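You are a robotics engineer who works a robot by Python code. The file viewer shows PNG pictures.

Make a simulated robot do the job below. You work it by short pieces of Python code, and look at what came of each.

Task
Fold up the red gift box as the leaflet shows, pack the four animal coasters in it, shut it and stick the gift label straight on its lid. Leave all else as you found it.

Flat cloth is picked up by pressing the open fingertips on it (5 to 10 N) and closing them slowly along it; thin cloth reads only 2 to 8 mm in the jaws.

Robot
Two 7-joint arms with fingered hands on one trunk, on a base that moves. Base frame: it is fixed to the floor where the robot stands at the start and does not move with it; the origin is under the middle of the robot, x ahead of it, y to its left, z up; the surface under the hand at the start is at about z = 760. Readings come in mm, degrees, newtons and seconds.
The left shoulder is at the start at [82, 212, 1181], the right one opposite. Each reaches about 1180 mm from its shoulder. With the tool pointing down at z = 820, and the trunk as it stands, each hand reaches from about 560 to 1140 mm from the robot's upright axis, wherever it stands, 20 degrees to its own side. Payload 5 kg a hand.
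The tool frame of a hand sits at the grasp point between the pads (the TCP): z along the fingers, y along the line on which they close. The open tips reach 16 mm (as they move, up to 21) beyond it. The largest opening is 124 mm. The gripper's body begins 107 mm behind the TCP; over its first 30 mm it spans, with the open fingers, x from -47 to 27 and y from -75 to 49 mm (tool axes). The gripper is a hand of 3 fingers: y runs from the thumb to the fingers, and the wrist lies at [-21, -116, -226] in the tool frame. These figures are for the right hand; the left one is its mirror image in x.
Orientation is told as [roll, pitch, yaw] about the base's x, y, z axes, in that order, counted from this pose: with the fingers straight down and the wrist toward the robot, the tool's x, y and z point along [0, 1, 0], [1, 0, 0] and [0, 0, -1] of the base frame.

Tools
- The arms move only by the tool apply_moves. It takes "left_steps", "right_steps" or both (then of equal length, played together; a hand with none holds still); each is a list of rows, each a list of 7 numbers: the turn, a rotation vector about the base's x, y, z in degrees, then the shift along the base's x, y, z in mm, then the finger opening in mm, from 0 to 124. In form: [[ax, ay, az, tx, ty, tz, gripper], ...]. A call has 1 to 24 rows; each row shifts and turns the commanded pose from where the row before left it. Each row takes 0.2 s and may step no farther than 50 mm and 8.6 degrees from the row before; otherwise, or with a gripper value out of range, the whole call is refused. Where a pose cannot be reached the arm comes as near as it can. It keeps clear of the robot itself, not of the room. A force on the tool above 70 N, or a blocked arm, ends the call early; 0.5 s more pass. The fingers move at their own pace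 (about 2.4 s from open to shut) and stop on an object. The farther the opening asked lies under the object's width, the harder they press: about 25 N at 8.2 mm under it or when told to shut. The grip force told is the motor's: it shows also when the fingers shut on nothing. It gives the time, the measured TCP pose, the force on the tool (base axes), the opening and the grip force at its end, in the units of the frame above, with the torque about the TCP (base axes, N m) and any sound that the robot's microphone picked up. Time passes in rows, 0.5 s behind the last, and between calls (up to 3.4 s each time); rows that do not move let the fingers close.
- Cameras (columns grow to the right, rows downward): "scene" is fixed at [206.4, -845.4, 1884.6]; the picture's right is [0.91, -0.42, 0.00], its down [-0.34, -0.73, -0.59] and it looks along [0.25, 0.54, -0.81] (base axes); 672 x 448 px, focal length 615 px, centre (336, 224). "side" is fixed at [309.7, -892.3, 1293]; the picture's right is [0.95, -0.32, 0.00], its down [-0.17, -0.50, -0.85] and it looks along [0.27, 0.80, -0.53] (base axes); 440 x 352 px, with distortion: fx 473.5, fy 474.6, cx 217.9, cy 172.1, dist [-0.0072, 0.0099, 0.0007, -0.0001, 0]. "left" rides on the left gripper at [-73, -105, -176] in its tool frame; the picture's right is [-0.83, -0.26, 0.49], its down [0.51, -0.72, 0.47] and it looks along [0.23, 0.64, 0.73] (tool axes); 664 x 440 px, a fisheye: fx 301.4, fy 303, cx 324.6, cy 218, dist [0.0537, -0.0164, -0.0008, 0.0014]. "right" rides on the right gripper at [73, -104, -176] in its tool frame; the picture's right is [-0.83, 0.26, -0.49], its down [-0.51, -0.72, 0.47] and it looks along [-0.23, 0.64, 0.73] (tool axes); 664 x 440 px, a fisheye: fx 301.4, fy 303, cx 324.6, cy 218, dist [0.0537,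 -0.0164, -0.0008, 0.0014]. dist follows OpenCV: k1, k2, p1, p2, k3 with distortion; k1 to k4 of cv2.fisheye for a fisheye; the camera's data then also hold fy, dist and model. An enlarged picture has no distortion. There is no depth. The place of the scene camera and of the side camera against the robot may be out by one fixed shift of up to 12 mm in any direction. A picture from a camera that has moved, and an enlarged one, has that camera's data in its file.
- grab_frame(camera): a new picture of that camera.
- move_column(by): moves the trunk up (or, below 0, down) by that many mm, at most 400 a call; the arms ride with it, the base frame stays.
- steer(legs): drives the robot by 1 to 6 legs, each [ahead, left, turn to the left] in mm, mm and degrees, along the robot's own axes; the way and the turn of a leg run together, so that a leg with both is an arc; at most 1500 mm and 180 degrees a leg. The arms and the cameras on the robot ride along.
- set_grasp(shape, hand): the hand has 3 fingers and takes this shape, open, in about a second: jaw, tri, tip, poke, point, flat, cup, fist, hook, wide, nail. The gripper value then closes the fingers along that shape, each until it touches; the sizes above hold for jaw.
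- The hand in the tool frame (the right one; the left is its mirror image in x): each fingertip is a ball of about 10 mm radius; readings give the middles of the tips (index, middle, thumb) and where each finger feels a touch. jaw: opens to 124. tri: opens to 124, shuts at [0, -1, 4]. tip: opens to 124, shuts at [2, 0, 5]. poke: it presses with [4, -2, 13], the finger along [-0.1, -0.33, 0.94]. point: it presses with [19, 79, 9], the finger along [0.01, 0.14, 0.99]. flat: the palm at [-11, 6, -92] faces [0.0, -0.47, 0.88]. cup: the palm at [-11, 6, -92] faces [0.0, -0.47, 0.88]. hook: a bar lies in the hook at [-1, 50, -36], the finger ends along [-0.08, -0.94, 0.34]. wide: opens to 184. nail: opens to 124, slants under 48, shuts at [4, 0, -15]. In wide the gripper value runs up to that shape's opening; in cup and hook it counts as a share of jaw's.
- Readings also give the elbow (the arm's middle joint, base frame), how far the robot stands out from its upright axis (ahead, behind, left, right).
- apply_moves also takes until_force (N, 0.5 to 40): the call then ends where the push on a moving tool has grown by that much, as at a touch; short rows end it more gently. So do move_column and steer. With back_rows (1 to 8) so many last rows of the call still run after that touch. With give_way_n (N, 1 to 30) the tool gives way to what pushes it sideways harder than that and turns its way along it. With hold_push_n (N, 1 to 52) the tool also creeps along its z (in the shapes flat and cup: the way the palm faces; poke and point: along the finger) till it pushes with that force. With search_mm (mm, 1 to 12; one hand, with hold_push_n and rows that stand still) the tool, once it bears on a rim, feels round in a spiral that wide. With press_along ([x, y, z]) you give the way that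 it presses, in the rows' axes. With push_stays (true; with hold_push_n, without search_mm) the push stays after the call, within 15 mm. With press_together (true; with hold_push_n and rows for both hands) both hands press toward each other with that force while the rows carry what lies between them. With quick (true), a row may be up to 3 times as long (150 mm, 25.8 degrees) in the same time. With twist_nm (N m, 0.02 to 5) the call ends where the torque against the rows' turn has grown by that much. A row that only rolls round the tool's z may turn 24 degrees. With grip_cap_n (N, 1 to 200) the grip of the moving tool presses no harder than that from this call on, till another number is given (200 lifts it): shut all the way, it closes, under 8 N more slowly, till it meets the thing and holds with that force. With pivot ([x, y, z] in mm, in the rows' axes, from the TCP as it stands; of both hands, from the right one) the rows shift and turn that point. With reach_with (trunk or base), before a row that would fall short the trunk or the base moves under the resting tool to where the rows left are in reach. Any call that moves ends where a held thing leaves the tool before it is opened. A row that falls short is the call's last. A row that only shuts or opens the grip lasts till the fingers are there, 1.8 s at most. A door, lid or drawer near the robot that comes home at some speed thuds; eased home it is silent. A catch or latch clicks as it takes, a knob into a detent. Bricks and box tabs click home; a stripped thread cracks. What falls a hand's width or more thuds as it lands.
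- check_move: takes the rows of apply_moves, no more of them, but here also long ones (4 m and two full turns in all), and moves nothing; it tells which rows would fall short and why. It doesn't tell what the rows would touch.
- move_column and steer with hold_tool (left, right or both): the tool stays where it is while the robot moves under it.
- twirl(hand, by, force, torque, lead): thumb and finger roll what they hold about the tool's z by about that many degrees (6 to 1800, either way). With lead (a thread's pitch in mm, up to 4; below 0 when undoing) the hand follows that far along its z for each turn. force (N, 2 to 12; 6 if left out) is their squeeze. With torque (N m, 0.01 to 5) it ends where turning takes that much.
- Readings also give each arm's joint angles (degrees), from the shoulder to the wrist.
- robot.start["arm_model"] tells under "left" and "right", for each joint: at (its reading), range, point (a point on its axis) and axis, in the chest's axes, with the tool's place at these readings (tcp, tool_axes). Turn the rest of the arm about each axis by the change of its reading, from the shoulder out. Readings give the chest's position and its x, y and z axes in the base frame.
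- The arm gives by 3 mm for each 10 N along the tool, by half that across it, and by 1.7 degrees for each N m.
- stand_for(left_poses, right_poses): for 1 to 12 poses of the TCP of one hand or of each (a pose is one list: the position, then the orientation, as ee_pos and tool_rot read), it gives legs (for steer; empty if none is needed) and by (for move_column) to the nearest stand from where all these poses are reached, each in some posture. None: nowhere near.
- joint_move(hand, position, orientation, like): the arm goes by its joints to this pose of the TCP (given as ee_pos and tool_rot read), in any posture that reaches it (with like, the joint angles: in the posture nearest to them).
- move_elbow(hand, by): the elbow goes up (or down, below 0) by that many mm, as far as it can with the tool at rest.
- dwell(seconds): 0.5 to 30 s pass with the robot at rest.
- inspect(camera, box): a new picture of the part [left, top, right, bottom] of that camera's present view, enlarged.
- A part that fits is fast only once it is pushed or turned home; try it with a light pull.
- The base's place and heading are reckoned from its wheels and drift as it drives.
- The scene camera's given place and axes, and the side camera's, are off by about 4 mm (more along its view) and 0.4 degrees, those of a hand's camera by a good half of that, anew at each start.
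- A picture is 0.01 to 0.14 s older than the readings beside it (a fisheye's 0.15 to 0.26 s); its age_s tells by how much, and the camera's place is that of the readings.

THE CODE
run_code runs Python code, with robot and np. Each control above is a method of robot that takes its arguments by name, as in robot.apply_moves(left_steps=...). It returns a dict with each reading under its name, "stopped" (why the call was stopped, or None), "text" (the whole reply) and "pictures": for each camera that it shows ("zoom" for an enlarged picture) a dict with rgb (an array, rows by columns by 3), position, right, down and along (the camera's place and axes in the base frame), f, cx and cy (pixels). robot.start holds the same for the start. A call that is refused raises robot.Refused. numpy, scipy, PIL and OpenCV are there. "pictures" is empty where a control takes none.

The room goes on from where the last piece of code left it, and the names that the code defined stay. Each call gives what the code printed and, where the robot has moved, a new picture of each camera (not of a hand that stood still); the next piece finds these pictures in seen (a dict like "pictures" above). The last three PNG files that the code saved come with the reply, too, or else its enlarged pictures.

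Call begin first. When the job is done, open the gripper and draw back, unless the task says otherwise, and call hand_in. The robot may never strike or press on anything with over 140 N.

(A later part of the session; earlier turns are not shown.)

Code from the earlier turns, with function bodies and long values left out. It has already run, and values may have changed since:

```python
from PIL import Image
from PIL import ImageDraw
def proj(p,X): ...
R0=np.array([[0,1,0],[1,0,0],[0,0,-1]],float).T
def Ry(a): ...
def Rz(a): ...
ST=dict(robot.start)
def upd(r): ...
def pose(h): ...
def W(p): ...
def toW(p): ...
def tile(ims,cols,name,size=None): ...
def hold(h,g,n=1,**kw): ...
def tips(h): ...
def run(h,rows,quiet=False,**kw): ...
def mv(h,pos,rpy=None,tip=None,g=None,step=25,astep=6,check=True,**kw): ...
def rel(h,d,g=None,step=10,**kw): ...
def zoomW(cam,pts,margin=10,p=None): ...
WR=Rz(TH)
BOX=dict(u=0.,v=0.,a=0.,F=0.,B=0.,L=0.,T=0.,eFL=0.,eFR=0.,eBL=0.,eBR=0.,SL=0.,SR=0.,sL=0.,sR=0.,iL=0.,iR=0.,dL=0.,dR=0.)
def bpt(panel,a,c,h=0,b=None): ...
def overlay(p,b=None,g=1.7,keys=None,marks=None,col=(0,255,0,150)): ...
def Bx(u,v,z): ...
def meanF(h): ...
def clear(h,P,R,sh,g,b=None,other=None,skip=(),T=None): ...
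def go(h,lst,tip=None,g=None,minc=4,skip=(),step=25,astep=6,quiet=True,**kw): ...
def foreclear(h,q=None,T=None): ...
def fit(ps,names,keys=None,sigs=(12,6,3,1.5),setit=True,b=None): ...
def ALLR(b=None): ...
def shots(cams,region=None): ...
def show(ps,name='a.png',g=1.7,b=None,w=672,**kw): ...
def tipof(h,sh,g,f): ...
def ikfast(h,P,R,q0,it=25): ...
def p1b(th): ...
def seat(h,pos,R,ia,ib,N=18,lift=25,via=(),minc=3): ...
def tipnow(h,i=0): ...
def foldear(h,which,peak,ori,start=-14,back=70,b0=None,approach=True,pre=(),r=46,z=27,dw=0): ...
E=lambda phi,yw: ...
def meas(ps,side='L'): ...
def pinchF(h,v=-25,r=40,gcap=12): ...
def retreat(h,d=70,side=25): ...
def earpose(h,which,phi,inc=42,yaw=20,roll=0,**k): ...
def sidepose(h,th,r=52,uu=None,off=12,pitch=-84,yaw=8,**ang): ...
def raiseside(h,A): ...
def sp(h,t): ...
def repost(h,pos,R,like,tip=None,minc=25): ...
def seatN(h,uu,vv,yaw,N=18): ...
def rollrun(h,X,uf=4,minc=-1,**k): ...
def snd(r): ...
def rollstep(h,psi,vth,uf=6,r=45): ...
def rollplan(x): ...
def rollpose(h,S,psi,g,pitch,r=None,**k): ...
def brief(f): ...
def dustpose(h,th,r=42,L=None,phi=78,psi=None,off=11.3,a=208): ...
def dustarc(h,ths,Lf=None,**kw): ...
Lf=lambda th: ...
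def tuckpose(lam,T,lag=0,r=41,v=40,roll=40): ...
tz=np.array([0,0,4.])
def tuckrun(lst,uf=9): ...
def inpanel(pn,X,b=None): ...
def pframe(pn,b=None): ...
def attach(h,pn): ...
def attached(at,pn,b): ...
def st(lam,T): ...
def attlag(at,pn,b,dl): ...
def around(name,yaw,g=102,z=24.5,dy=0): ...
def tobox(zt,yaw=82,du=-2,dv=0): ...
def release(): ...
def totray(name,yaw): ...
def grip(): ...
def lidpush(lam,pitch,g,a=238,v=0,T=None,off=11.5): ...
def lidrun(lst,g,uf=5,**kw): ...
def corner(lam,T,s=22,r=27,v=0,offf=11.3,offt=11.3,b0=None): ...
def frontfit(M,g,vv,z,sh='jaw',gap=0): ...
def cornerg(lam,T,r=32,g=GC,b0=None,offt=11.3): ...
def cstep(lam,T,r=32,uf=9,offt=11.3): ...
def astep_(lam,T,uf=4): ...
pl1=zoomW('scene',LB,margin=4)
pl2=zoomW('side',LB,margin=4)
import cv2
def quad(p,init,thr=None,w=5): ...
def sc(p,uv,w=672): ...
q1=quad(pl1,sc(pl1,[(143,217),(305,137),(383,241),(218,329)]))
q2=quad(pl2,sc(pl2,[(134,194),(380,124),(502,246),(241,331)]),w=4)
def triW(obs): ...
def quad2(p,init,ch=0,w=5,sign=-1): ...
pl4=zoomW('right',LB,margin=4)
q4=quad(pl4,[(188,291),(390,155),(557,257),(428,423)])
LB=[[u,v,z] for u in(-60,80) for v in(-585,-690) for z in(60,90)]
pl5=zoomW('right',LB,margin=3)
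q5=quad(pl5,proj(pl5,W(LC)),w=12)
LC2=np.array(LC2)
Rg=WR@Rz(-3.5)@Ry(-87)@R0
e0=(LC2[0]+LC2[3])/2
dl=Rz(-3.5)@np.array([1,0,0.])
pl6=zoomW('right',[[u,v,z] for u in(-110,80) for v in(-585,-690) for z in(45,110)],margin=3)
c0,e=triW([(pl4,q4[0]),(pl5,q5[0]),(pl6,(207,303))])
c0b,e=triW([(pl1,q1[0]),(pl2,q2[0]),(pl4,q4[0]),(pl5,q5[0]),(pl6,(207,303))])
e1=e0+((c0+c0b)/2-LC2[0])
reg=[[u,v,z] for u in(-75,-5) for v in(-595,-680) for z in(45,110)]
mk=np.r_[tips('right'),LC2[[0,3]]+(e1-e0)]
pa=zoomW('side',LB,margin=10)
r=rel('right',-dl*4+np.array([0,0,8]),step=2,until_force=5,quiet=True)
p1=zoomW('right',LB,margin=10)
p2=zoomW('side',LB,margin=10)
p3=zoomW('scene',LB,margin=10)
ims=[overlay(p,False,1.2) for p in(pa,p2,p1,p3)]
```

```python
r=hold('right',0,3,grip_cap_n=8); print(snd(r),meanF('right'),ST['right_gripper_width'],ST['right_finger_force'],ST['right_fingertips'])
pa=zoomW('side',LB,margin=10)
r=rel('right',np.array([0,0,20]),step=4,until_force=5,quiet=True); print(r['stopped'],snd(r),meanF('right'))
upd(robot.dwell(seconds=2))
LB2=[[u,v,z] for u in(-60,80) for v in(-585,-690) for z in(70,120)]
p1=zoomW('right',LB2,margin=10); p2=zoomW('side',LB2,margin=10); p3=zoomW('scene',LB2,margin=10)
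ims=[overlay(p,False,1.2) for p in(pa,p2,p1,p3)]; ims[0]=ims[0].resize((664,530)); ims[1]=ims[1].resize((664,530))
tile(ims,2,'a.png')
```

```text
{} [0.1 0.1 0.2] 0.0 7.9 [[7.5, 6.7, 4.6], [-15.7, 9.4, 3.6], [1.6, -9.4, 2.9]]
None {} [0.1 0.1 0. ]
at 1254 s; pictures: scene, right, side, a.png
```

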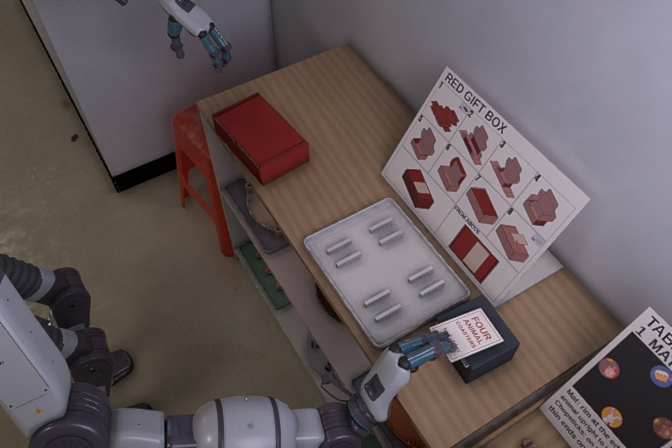

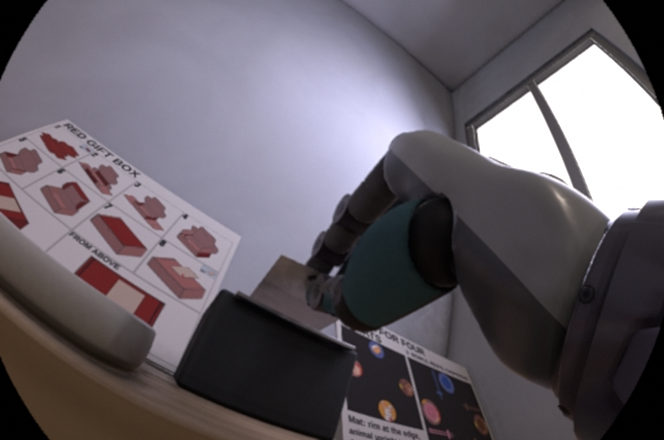

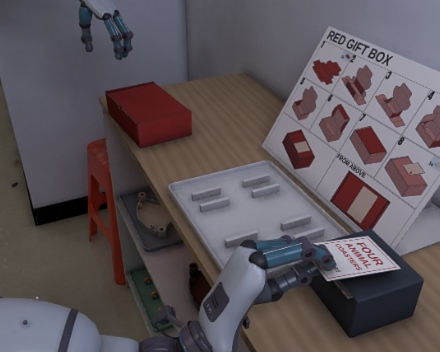

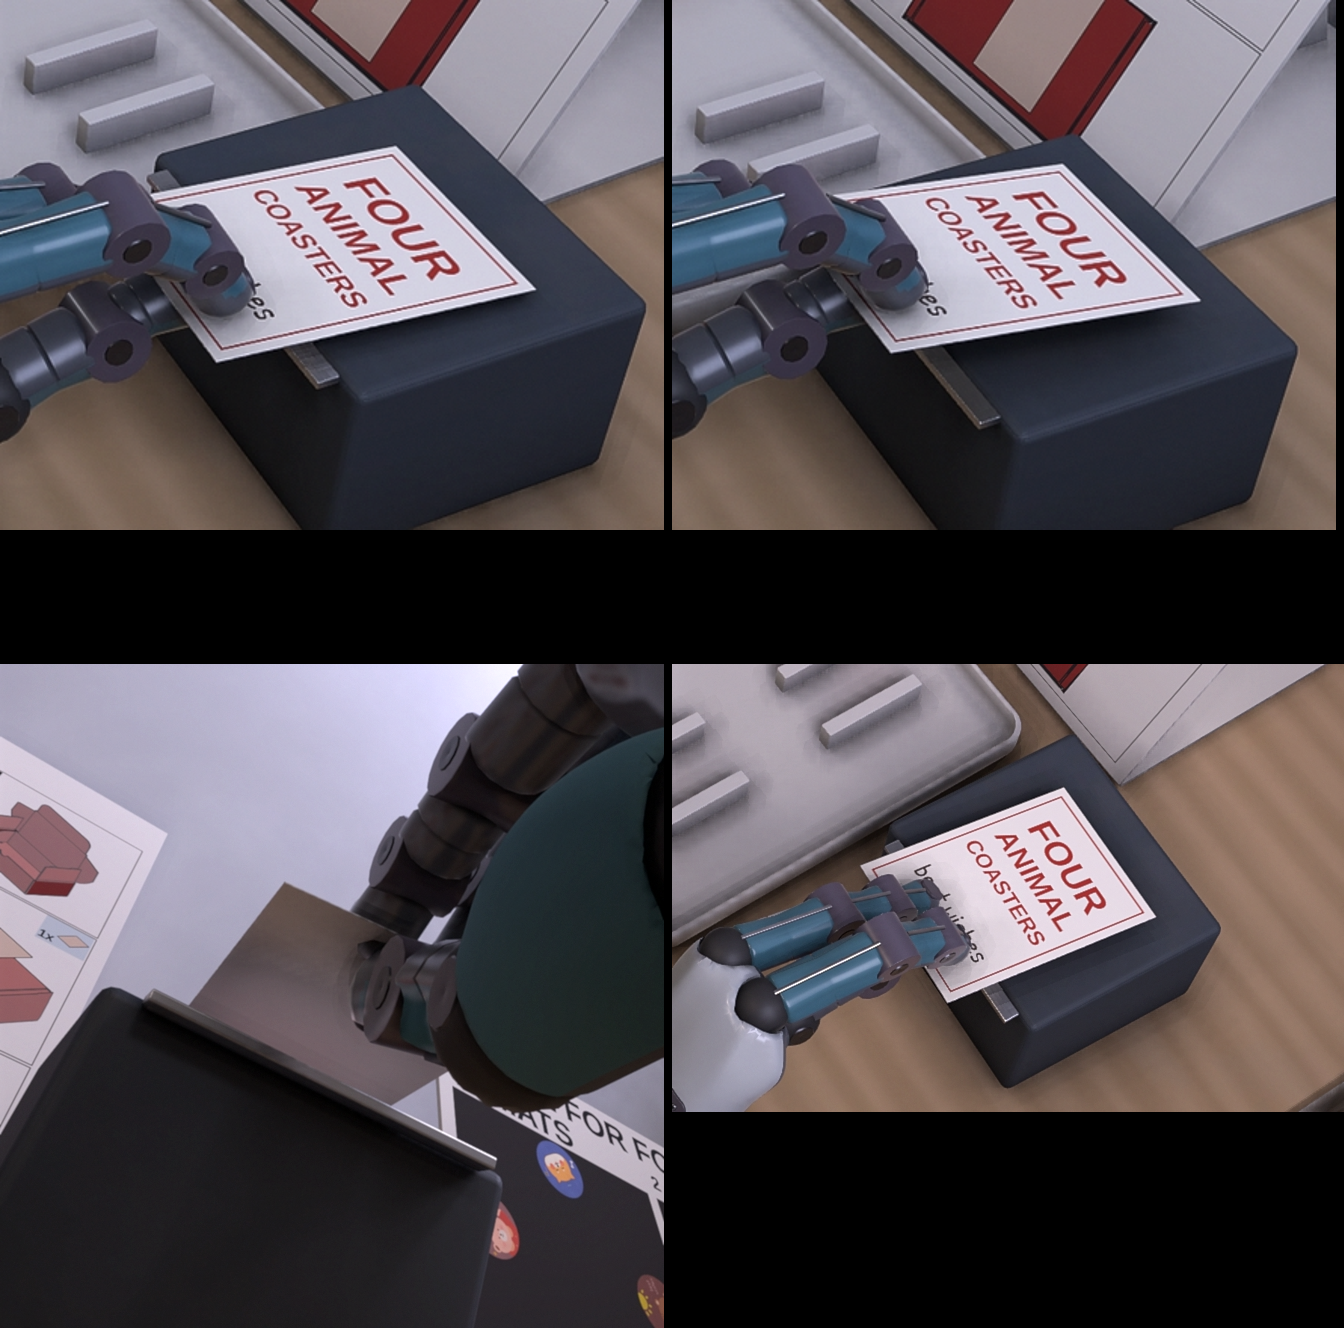

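```python
from scipy.ndimage import map_coordinates
from scipy.optimize import least_squares
from scipy.spatial.transform import Rotation as Rot
LL,LW=113.5,75.5
LQ=np.array([[-LL/2,LW/2,0],[LL/2,LW/2,0],[LL/2,-LW/2,0],[-LL/2,-LW/2,0]])
def labpts(x,Q=LQ): return Q@Rot.from_euler('xyz',x[3:6],degrees=True).as_matrix().T+x[:3]
_t=np.linspace(0.04,0.96,24)
EP=np.concatenate([LQ[i]+_t[:,None]*(LQ[(i+1)%4]-LQ[i]) for i in range(4)]); ED=np.concatenate([np.tile((LQ[(i+1)%4]-LQ[i])/100,(24,1)) for i in range(4)])
def labfit(ps,x0,wins=(7,4,2,1.2),verbose=True,fixz=None):
    x=np.array(x0,float)
    G=[cv2.GaussianBlur(p['rgb'].astype(np.float32)[...,1],(0,0),0.8) for p in ps]
    for w in wins:
        obs=[]
        for p,g in zip(ps,G):
            A=proj(p,W(labpts(x,EP))); Bq=proj(p,W(labpts(x,EP+ED))); d=Bq-A; d/=np.linalg.norm(d,axis=1)[:,None]+1e-9
            n=np.c_[d[:,1],-d[:,0]]; c=proj(p,W(x[None,:3]))[0]; n*=np.sign(((A-c)*n).sum(1))[:,None]
            k=p['f']/np.linalg.norm(toW(p['position'])-x[:3]); s=np.arange(-w*k,w*k+.01,0.25)
            X=A[:,None]+s[None,:,None]*n[:,None]
            v=map_coordinates(g,[X[...,1],X[...,0]],order=1,cval=np.nan)
            top=(Rot.from_euler('xyz',x[3:6],degrees=True).as_matrix()[:,2]@(toW(p['position'])-x[:3]))>0
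            dv=-np.gradient(v,axis=1)
            if top:
                # outermost strong bright-to-dark step
                dv=np.nan_to_num(dv); m=dv.max(1,keepdims=True); good=(dv>0.6*m)&(dv>=np.roll(dv,1,1))&(dv>=np.roll(dv,-1,1))
                j=len(s)-1-np.argmax(good[:,::-1],1); inner=map_coordinates(g,[(A+n*(s[j]-2.2)[:,None])[:,1],(A+n*(s[j]-2.2)[:,None])[:,0]],order=1)
                ok=(m[:,0]>1.5)&(inner>0.62*np.nanpercentile(v,90))&(j>0)&(j<len(s)-1)
            else:
                dv=np.abs(np.nan_to_num(dv)); j=np.argmax(dv,1); ok=(dv.max(1)>0.7)&(j>0)&(j<len(s)-1)
            obs.append((p,np.where(ok)[0],(A+n*s[j][:,None])[ok],n[ok],k))
        def res(y):
            return np.concatenate([((proj(p,W(labpts(y,EP[i])))-X)*n).sum(1)/k for p,i,X,n,k in obs if len(i)]+[(y-x)*0.02])
        x=least_squares(res,x,loss='cauchy',f_scale=max(0.6,w/4)).x
    if verbose: print('label',np.round(x,1),[(len(i),round(float(np.median(np.abs(((proj(p,W(labpts(x,EP[i])))-X)*n).sum(1)/k))),2)) for p,i,X,n,k in obs if len(i)])
    return x
def labshow(ps,x,g=1.2,b=False):
    ims=[]
    for p in ps:
        im=overlay(p,b,g,marks=labpts(x)); 
        if im.width<600: im=im.resize((664,int(664*im.height/im.width)))
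        ims.append(im)
    tile(ims,2,'a.png')
P,R=pose('right'); Pw=toW(P); Rw=WR.T@R
x0=np.r_[Pw+Rw[:,2]*52+[0,-2,-4],-3,6,-6]
xl=labfit([p2,p3],x0); xl=labfit([p2,p3,p1],xl,wins=(3,2,1.2))
print((labpts(xl)-Pw)@Rw)
labshow([p2,p3,p1],xl)
```

```text
label [   8.  -641.5   98.5   -2.7    6.2   -6.9] [(46, 0.17), (79, 0.27)]
label [   7.6 -641.9   98.9   -3.1    5.6   -7.1] [(42, 0.17), (79, 0.13), (44, 0.32)]
[[ 37.3  -1.4  -2.2]
 [ 31.1  -6.5 111. ]
 [-44.2  -2.8 107. ]
 [-38.    2.2  -6.2]]
at 1254 s; pictures: a.png
```

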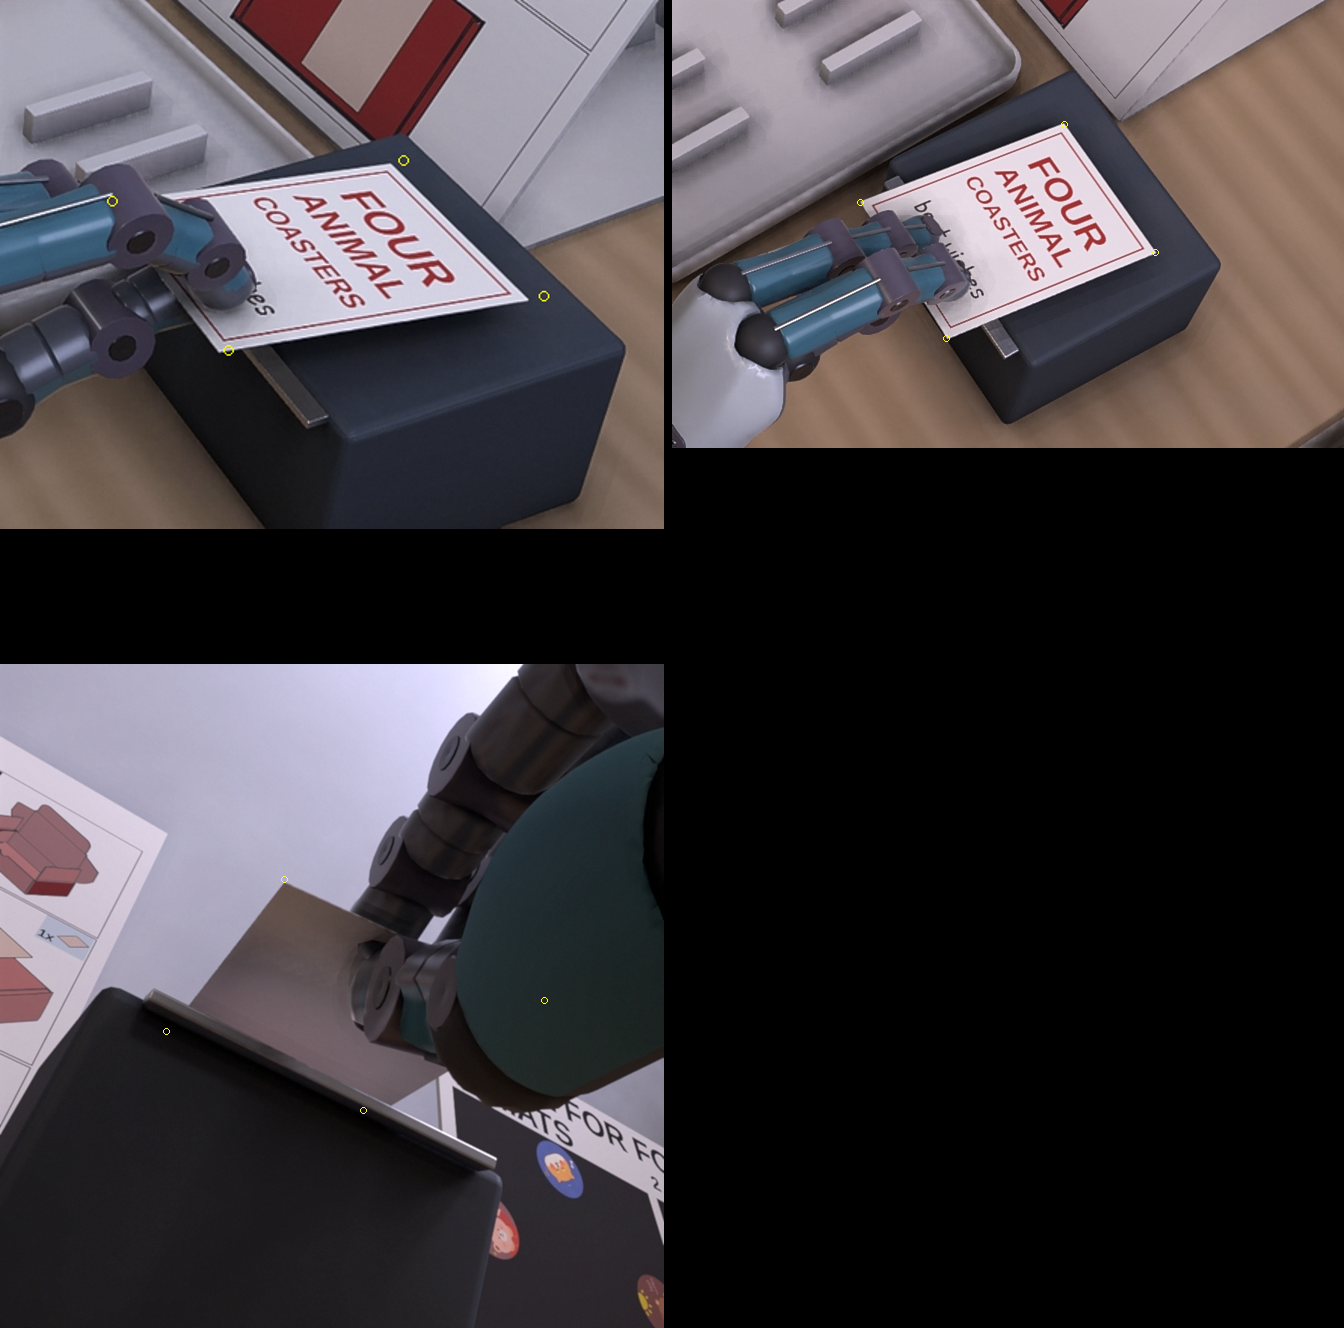

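```python
LT=((labpts(xl)-Pw)@Rw)   # label corners in the right tool frame
hold('left',24,1,grip_cap_n=200); hold('left',24,3)
ft=np.array(ST['left_fingertips']); print(ft)
ti,tt_=tipof('left','jaw',24,'i'),tipof('left','jaw',24,'t'); print(ti,tt_)
def frame2(a1,b1):
    a=a1/np.linalg.norm(a1); b=b1-a*(a@b1); b/=np.linalg.norm(b); return np.c_[a,b,np.cross(a,b)]
def pinR(lean=20):
    Ft=frame2(ti-tt_,np.array([0,0,1.])); Fw=frame2(np.array([0,-1.,0]),np.array([np.sin(np.radians(lean)),0,-np.cos(np.radians(lean))]))
    return WR@Rz(BOX['a'])@Fw@Ft.T
tpin=(ti+tt_)/2
Rp=pinR()
go('left',[(Bx(40,120,150),Rp),(Bx(50,-5,140),Rp)],tip=tpin,minc=15)
print(ST['left_joint angles'],foreclear('left'))
ps=shots(['scene','side','left'])
BOX.update(T=90)
fit(ps,['u','v','a','B','L','F'],sigs=(3,1.5))
show(ps)
```

```text
[[ -7.3  22.3   5.2]
 [ 14.8  21.4   3.6]
 [  0.6 -23.3   3.4]]
[-8.  22.   4.5] [ -0.  -23.    3.8]
[54.0, 34.8, -41.2, 108.0, 54.2, -64.0, -33.4] [(196, 'SL'), (196, 'sL'), (199, 'F')]
fit {'u': -61.1, 'v': 54.8, 'a': 5.5, 'B': 90.7, 'L': 90.6, 'F': 90.0} score 2768
at 1259 s; pictures: scene, left, side, a.png
```

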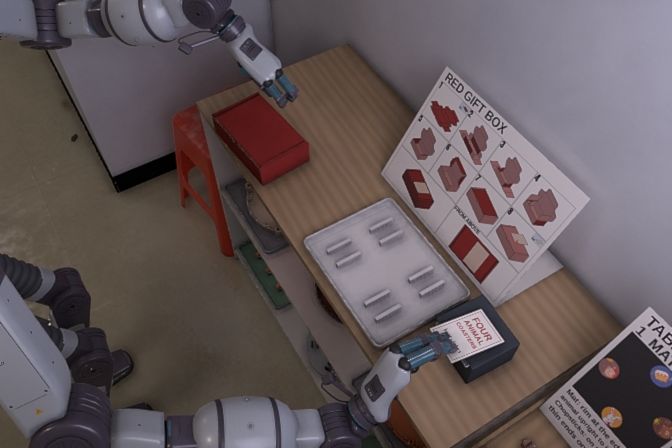

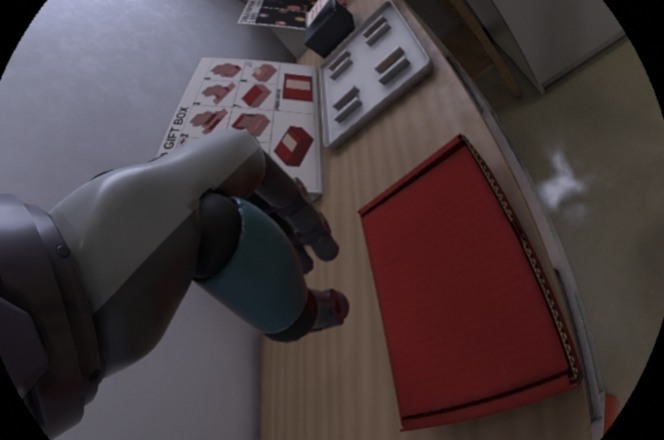

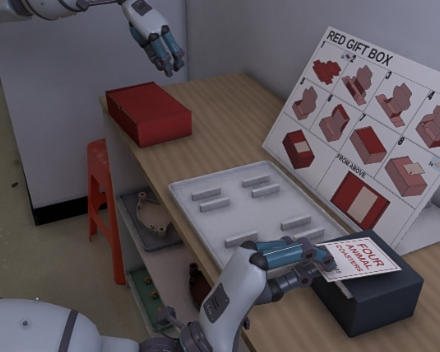

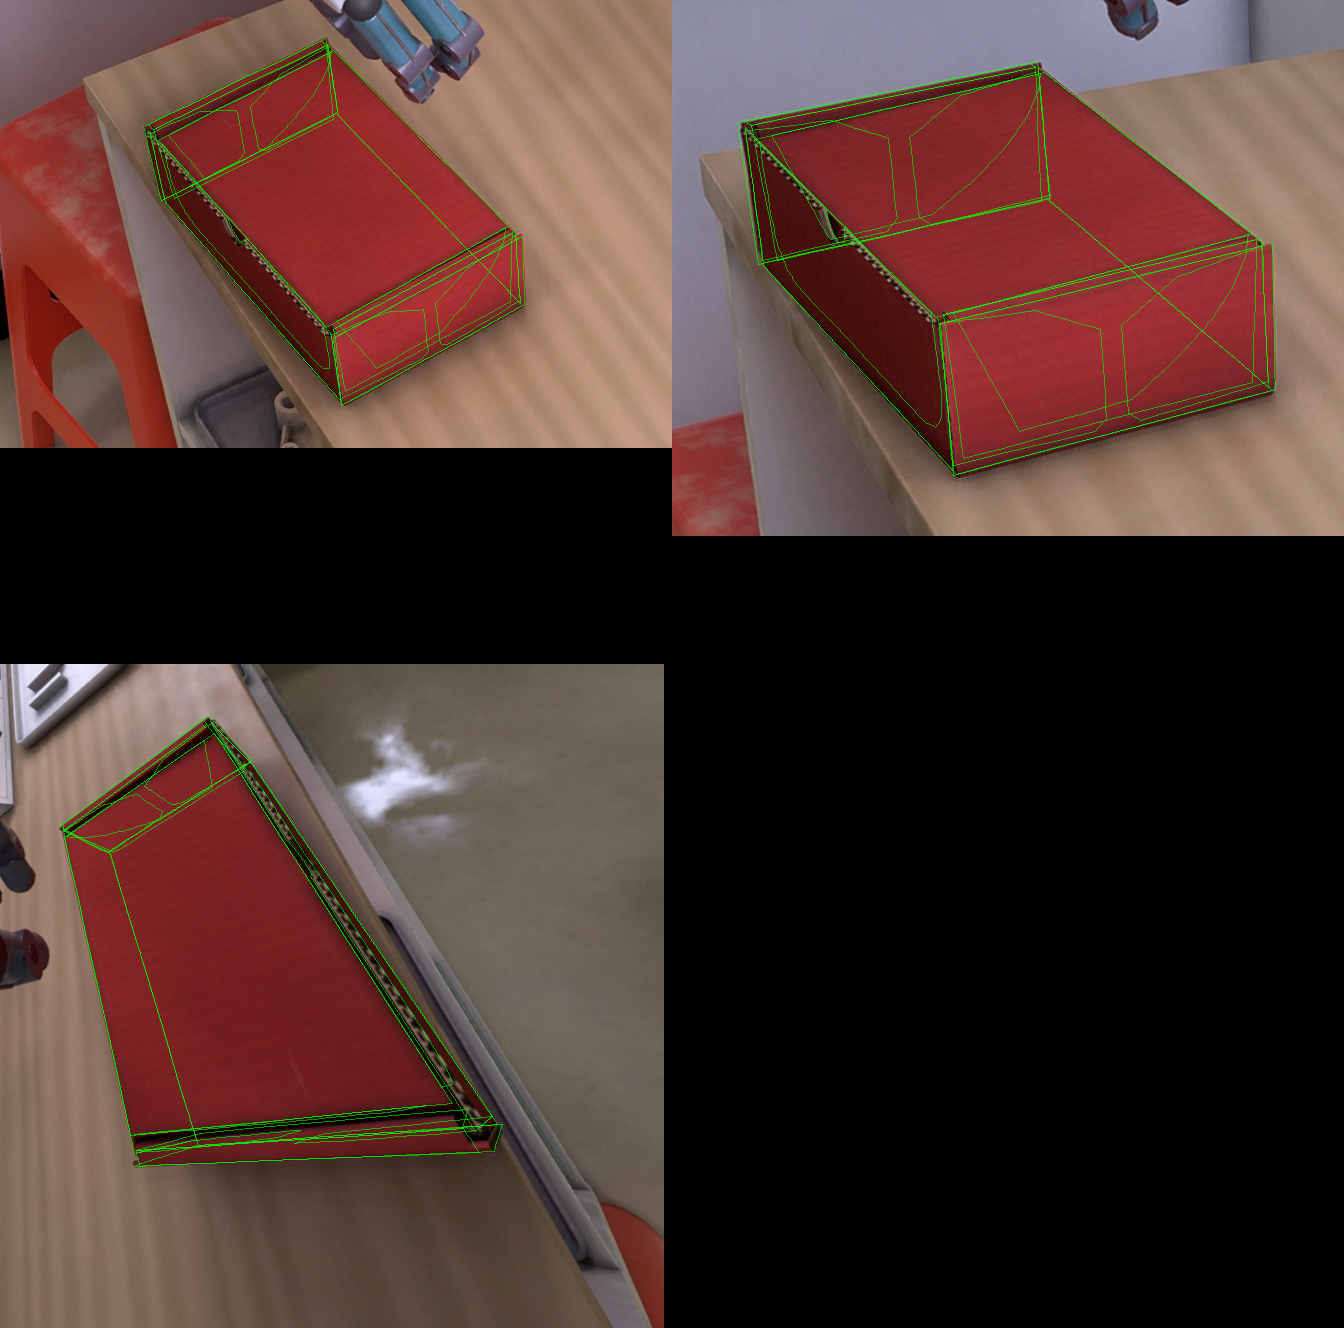

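```python
def labframe(C):
    ex=(C[1]-C[0]+C[2]-C[3]); ex/=np.linalg.norm(ex); ey=(C[0]-C[3]+C[1]-C[2]); ey-=ex*(ex@ey); ey/=np.linalg.norm(ey)
    return (C[1]+C[2])/2,np.c_[ex,ey,np.cross(ex,ey)]
ZL=bpt('L',140,0,-0.8)[2]; print(ZL)
def labgoal(h,tau,LT_=None,du=0,dv=0,da=0):
    o,F=labframe(LT if LT_ is None else LT_)
    Fw=Rz(BOX['a']+da)@Ry(tau); Rw=Fw@F.T
    pos=Bx(56.5+du,-19.8+dv,ZL+h)-Rw@o
    return pos,WR@Rw
for tau in (14,16,18,20):
    p,R=labgoal(0.3,tau); res=ikfast('right',W(p),R,np.array([26,20,-58,88,56,68,-50.]))
    print(tau,np.round(res[0]),clear('right',W(p),R,'jaw',0)[:3],clear('right',W(p),R,'jaw',12)[:2])
p,R=labgoal(25,18)
P0,R0_=pose('right'); Pw=toW(P0)
go('right',[(Pw+[-30,0,35],R0_),([-110,-520,150],WR@Ry(-80)@R0),([-125,-150,150],WR@Rz(3)@Ry(-76)@R0),(p+[-12,0,20],R),(p,R)],minc=12,skip=('disp',),step=14,astep=3)
print(ST['right_joint angles'],foreclear('right'))
def labnow(cams=('scene','side','left','right'),m=25):
    P,R=pose('right'); C=toW(P)+LT@(WR.T@R).T; o,F=labframe(C)
    x=np.r_[C.mean(0),Rot.from_matrix(F).as_euler('xyz',degrees=True)]
    reg=np.r_[C,[Bx(u,v,65) for u in(-68,68) for v in(-108,108)]]
    return [zoomW(c,reg if c!='right' else C,margin=6) for c in cams],x
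ps,x0=labnow(); print(np.round(x0,1))
xl=labfit(ps[:3],x0); xl=labfit(ps,xl,wins=(2.5,1.5))
labshow(ps,xl)
```

```text
64.85873552857437
14 [ 23.  22. -54. 100.  68.  55. -57.] [(-4.6, 'thumb', 'F'), (-1.4, 'thumb', 'L'), (-1.4, 'thumb', 'T')] [(-7.8, 'thumb', 'F'), (-4.8, 'thumb', 'L')]
16 [ 22.  22. -52. 102.  71.  52. -60.] [(-0.6, 'thumb', 'F'), (2.6, 'thumb', 'L'), (2.6, 'thumb', 'T')] [(-4.8, 'thumb', 'F'), (-1.5, 'thumb', 'L')]
18 [ 21.  22. -51. 103.  73.  50. -63.] [(3.6, 'thumb', 'F'), (6.7, 'thumb', 'L'), (6.7, 'thumb', 'T')] [(-0.9, 'thumb', 'F'), (2.3, 'thumb', 'L')]
20 [ 20.  21. -50. 105.  76.  47. -66.] [(7.9, 'thumb', 'F'), (10.9, 'thumb', 'L'), (10.9, 'thumb', 'T')] [(3.2, 'thumb', 'F'), (6.3, 'thumb', 'L')]
[5.4, 2.1, -25.8, 106.7, 37.1, 24.8, -41.4] [(214, 'table'), (225, 'F'), (226, 'L')]
[-54.7  33.8 108.8  -0.1  18.2   5.5]
label [-55.5  36.4 106.2  -0.5  19.1   5.9] [(69, 0.23), (65, 0.18), (37, 0.21)]
label [-56.1  36.2 106.5  -0.7  18.9   5.9] [(69, 0.26), (65, 0.15), (46, 0.4), (29, 0.54)]
at 1272 s; pictures: scene, right, side, a.png
```

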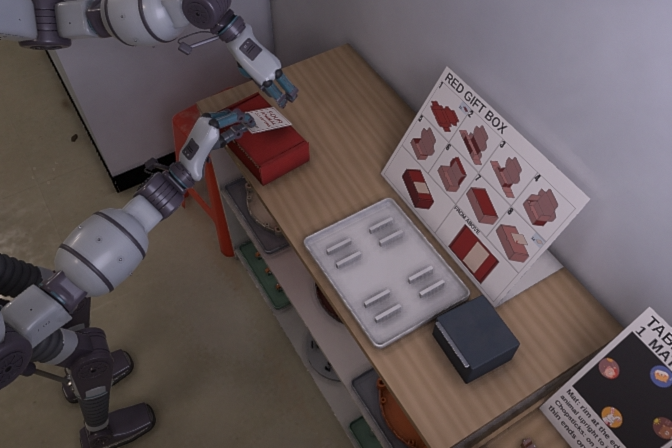

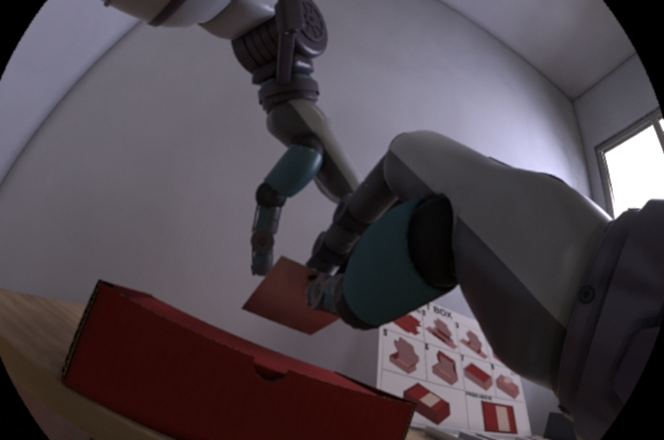

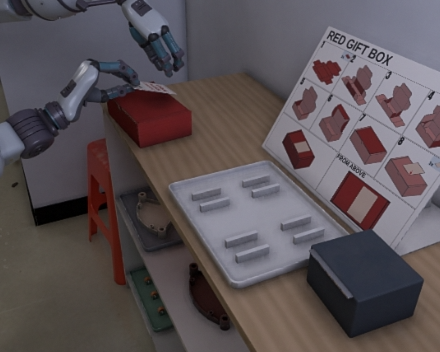

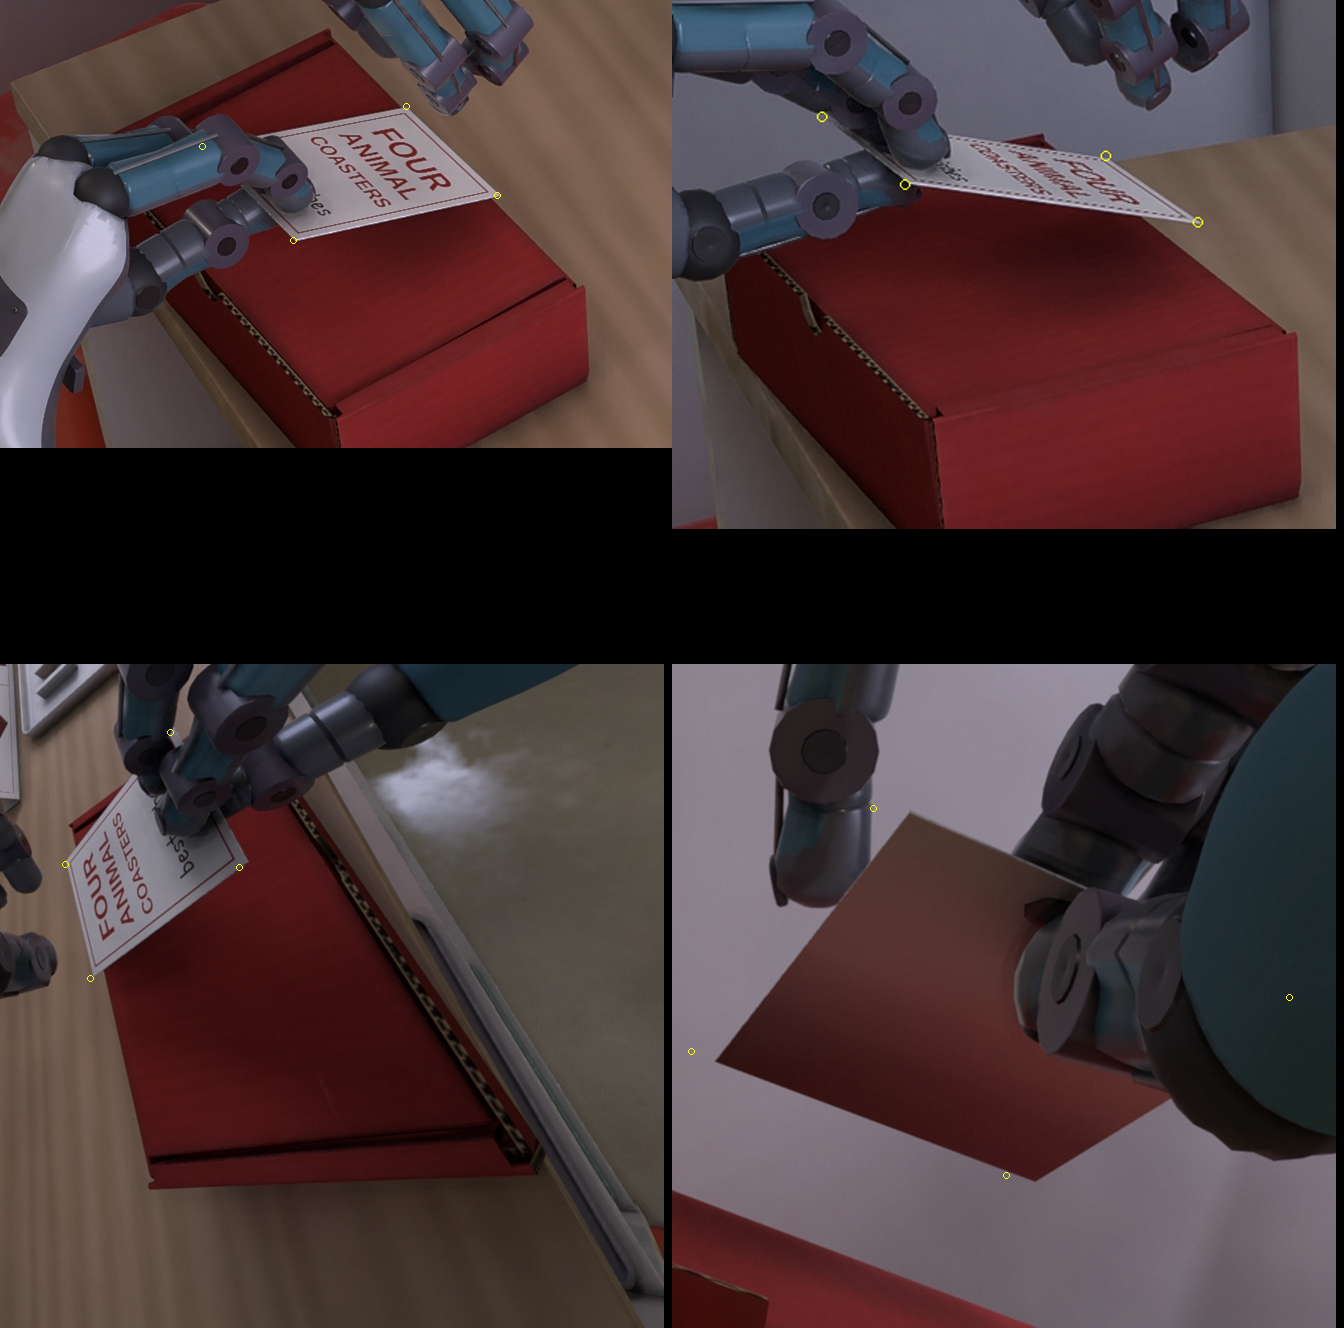

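```python
def labrel(x):
    C=labpts(x); B_=(C-[BOX['u'],BOX['v'],0])@Rz(BOX['a'])
    print('  far L',np.round(B_[1],1),'far R',np.round(B_[2],1),'near L',np.round(B_[0],1),'yaw %.2f'%np.degrees(np.arctan2(B_[1,1]-B_[0,1],(B_[1,0]-B_[0,0])/np.cos(np.radians(x[4])))),'edge yaw %.2f'%np.degrees(np.arctan2(B_[2,0]-B_[1,0],B_[1,1]-B_[2,1])))
def labservo(x,h,tau,step=3,**kw):
    o,F=labframe(labpts(x)); Fw=Rz(BOX['a'])@Ry(tau); og=Bx(56.5,-19.8,ZL+h)
    dR=Fw@F.T; p=toW(pose('right')[0]); d=og+dR@(p-o)-p; rv=Rot.from_matrix(dR).as_rotvec(degrees=True)
    n=int(max(1,np.ceil(np.linalg.norm(d)/step),np.ceil(np.linalg.norm(rv)/1.5)))
    print('  shift',np.round(d,1),'turn',np.round(rv,1))
    return run('right',[list(WR@rv/n)+list(WR@d/n)+[0]]*n,quiet=True,**kw)
def labmeas():
    global LT
    ps,x0=labnow(('scene','side','left'))
    fit(ps,['u','v','a'],keys=['base','F','B','SL','SR','sL','sR'],sigs=(2,1.2))
    x=labfit(ps,x0); labrel(x)
    P,R=pose('right'); LT=(labpts(x)-toW(P))@(WR.T@R)
    return ps,x
ps,xl=labmeas()
r=labservo(xl,6,20,until_force=2); print(r['stopped'])
ps,xl=labmeas()
labshow(ps+[zoomW('right',np.r_[labpts(xl),[Bx(-68,v,60) for v in(-70,40)]],margin=6)],xl)
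```

```text
fit {'u': -61.8, 'v': 55.8, 'a': 5.6} score 765
label [-55.5  36.4 106.2  -0.6  19.1   5.9] [(69, 0.22), (65, 0.18), (37, 0.22)]
  far L [57.6 18.1 87.3] far R [ 58.3 -57.4  88. ] near L [-49.6  17.5 124.4] yaw 0.28 edge yaw 0.48
  shift [ -0.9   0.3 -15.2] turn [ 0.4  0.9 -0.5]
None
fit {'u': -61.7, 'v': 55.8, 'a': 5.6} score 889
label [-57.9  36.5  89.6   0.2  20.    5.8] [(70, 0.19), (66, 0.13), (46, 0.19)]
  far L [55.1 18.4 70.3] far R [ 55.4 -57.1  70.1] near L [-51.5  18.  109.1] yaw 0.21 edge yaw 0.16
at 1273 s; pictures: scene, right, side, a.png
```

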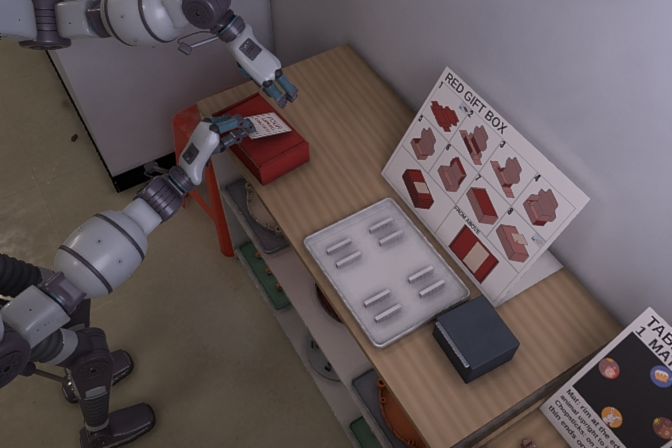

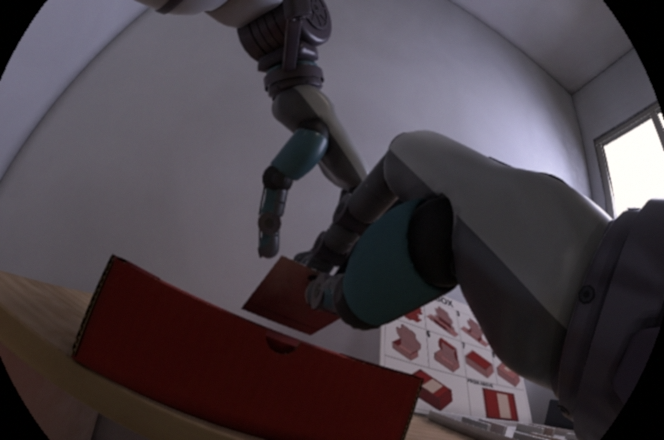

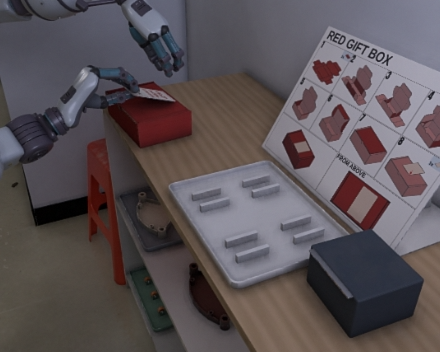

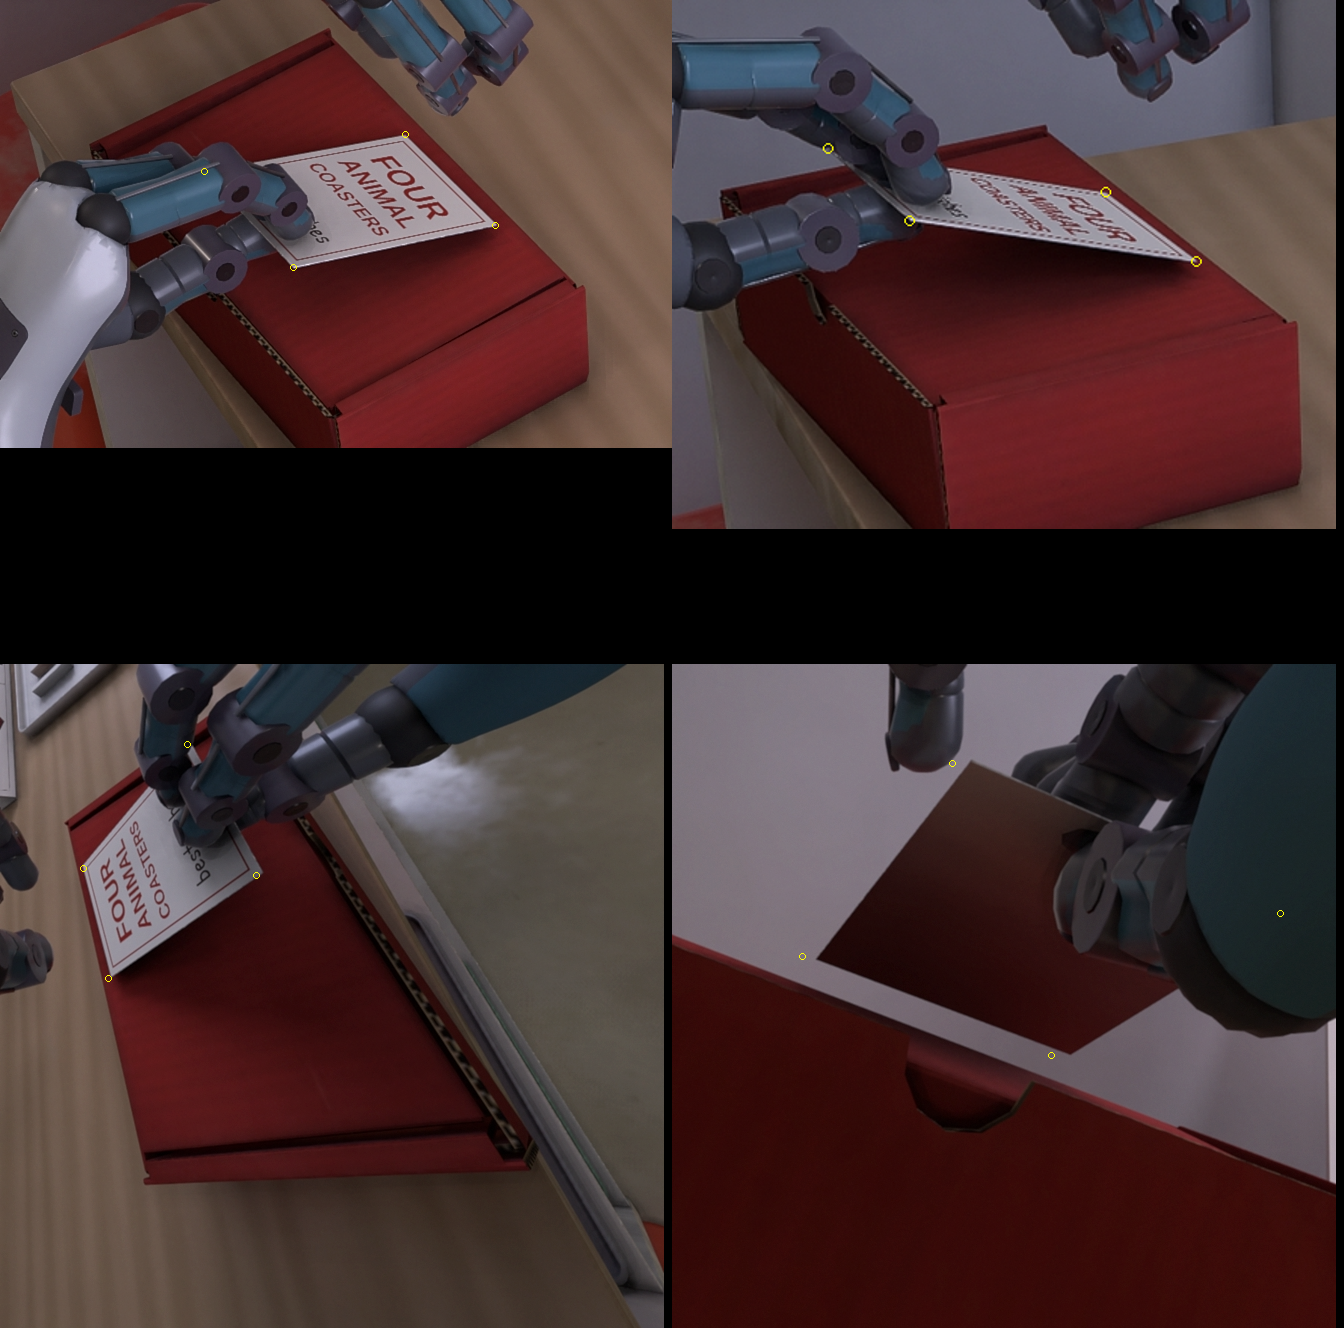

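```python
r=labservo(xl,1.5,20,step=1.5,until_force=1.5); print(r['stopped'],meanF('right'))
ps,xl=labmeas()
def lidview(p,z=None,s=3):
    z=ZL if z is None else z
    us=np.arange(85,-85,-1/s); vs=np.arange(125,-125,-1/s); V,U=np.meshgrid(vs,us)
    X=np.stack([U,V,np.full_like(U,z)],-1)@Rz(BOX['a']).T+[BOX['u'],BOX['v'],0]
    uv=proj(p,W(X.reshape(-1,3))).reshape(U.shape+(2,)).astype(np.float32)
    im=cv2.remap(np.ascontiguousarray(p['rgb']),uv[...,0],uv[...,1],cv2.INTER_CUBIC)
    im=Image.fromarray(np.clip(im*1.5,0,255).astype(np.uint8)); d=ImageDraw.Draw(im,'RGBA')
    f=lambda u,v:((125-v)*s,(85-u)*s)
    for (u0,u1,v0,v1,c) in [(-67.5,67.5,-108.6,108.6,(0,255,255,200)),(-56.9,56.5,-57.5,17.9,(0,255,0,200))]:
        d.line([f(u0,v0),f(u1,v0),f(u1,v1),f(u0,v1),f(u0,v0)],fill=c)
    return im
pr=zoomW('right',np.r_[labpts(xl)[1:3],[Bx(-68,v,58) for v in(-60,25)]],margin=3)
tile([lidview(ps[0]),lidview(ps[2]),lidview(ps[1]),overlay(pr,False,1.5)],2,'a.png')
```

```text
shift [ 1.3  0.  -3.8] turn [-0.2  0.  -0.2]
None [-0.3 -0.2  0.3]
fit {'u': -61.7, 'v': 55.7, 'a': 5.6} score 889
label [-56.9  38.2  84.6   0.3  20.    5.7] [(70, 0.22), (65, 0.19), (37, 0.13)]
  far L [56.4 19.9 65.4] far R [ 56.4 -55.6  65. ] near L [-50.2  19.7 104.2] yaw 0.09 edge yaw -0.03
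at 1275 s; pictures: scene, right, side, a.png
```

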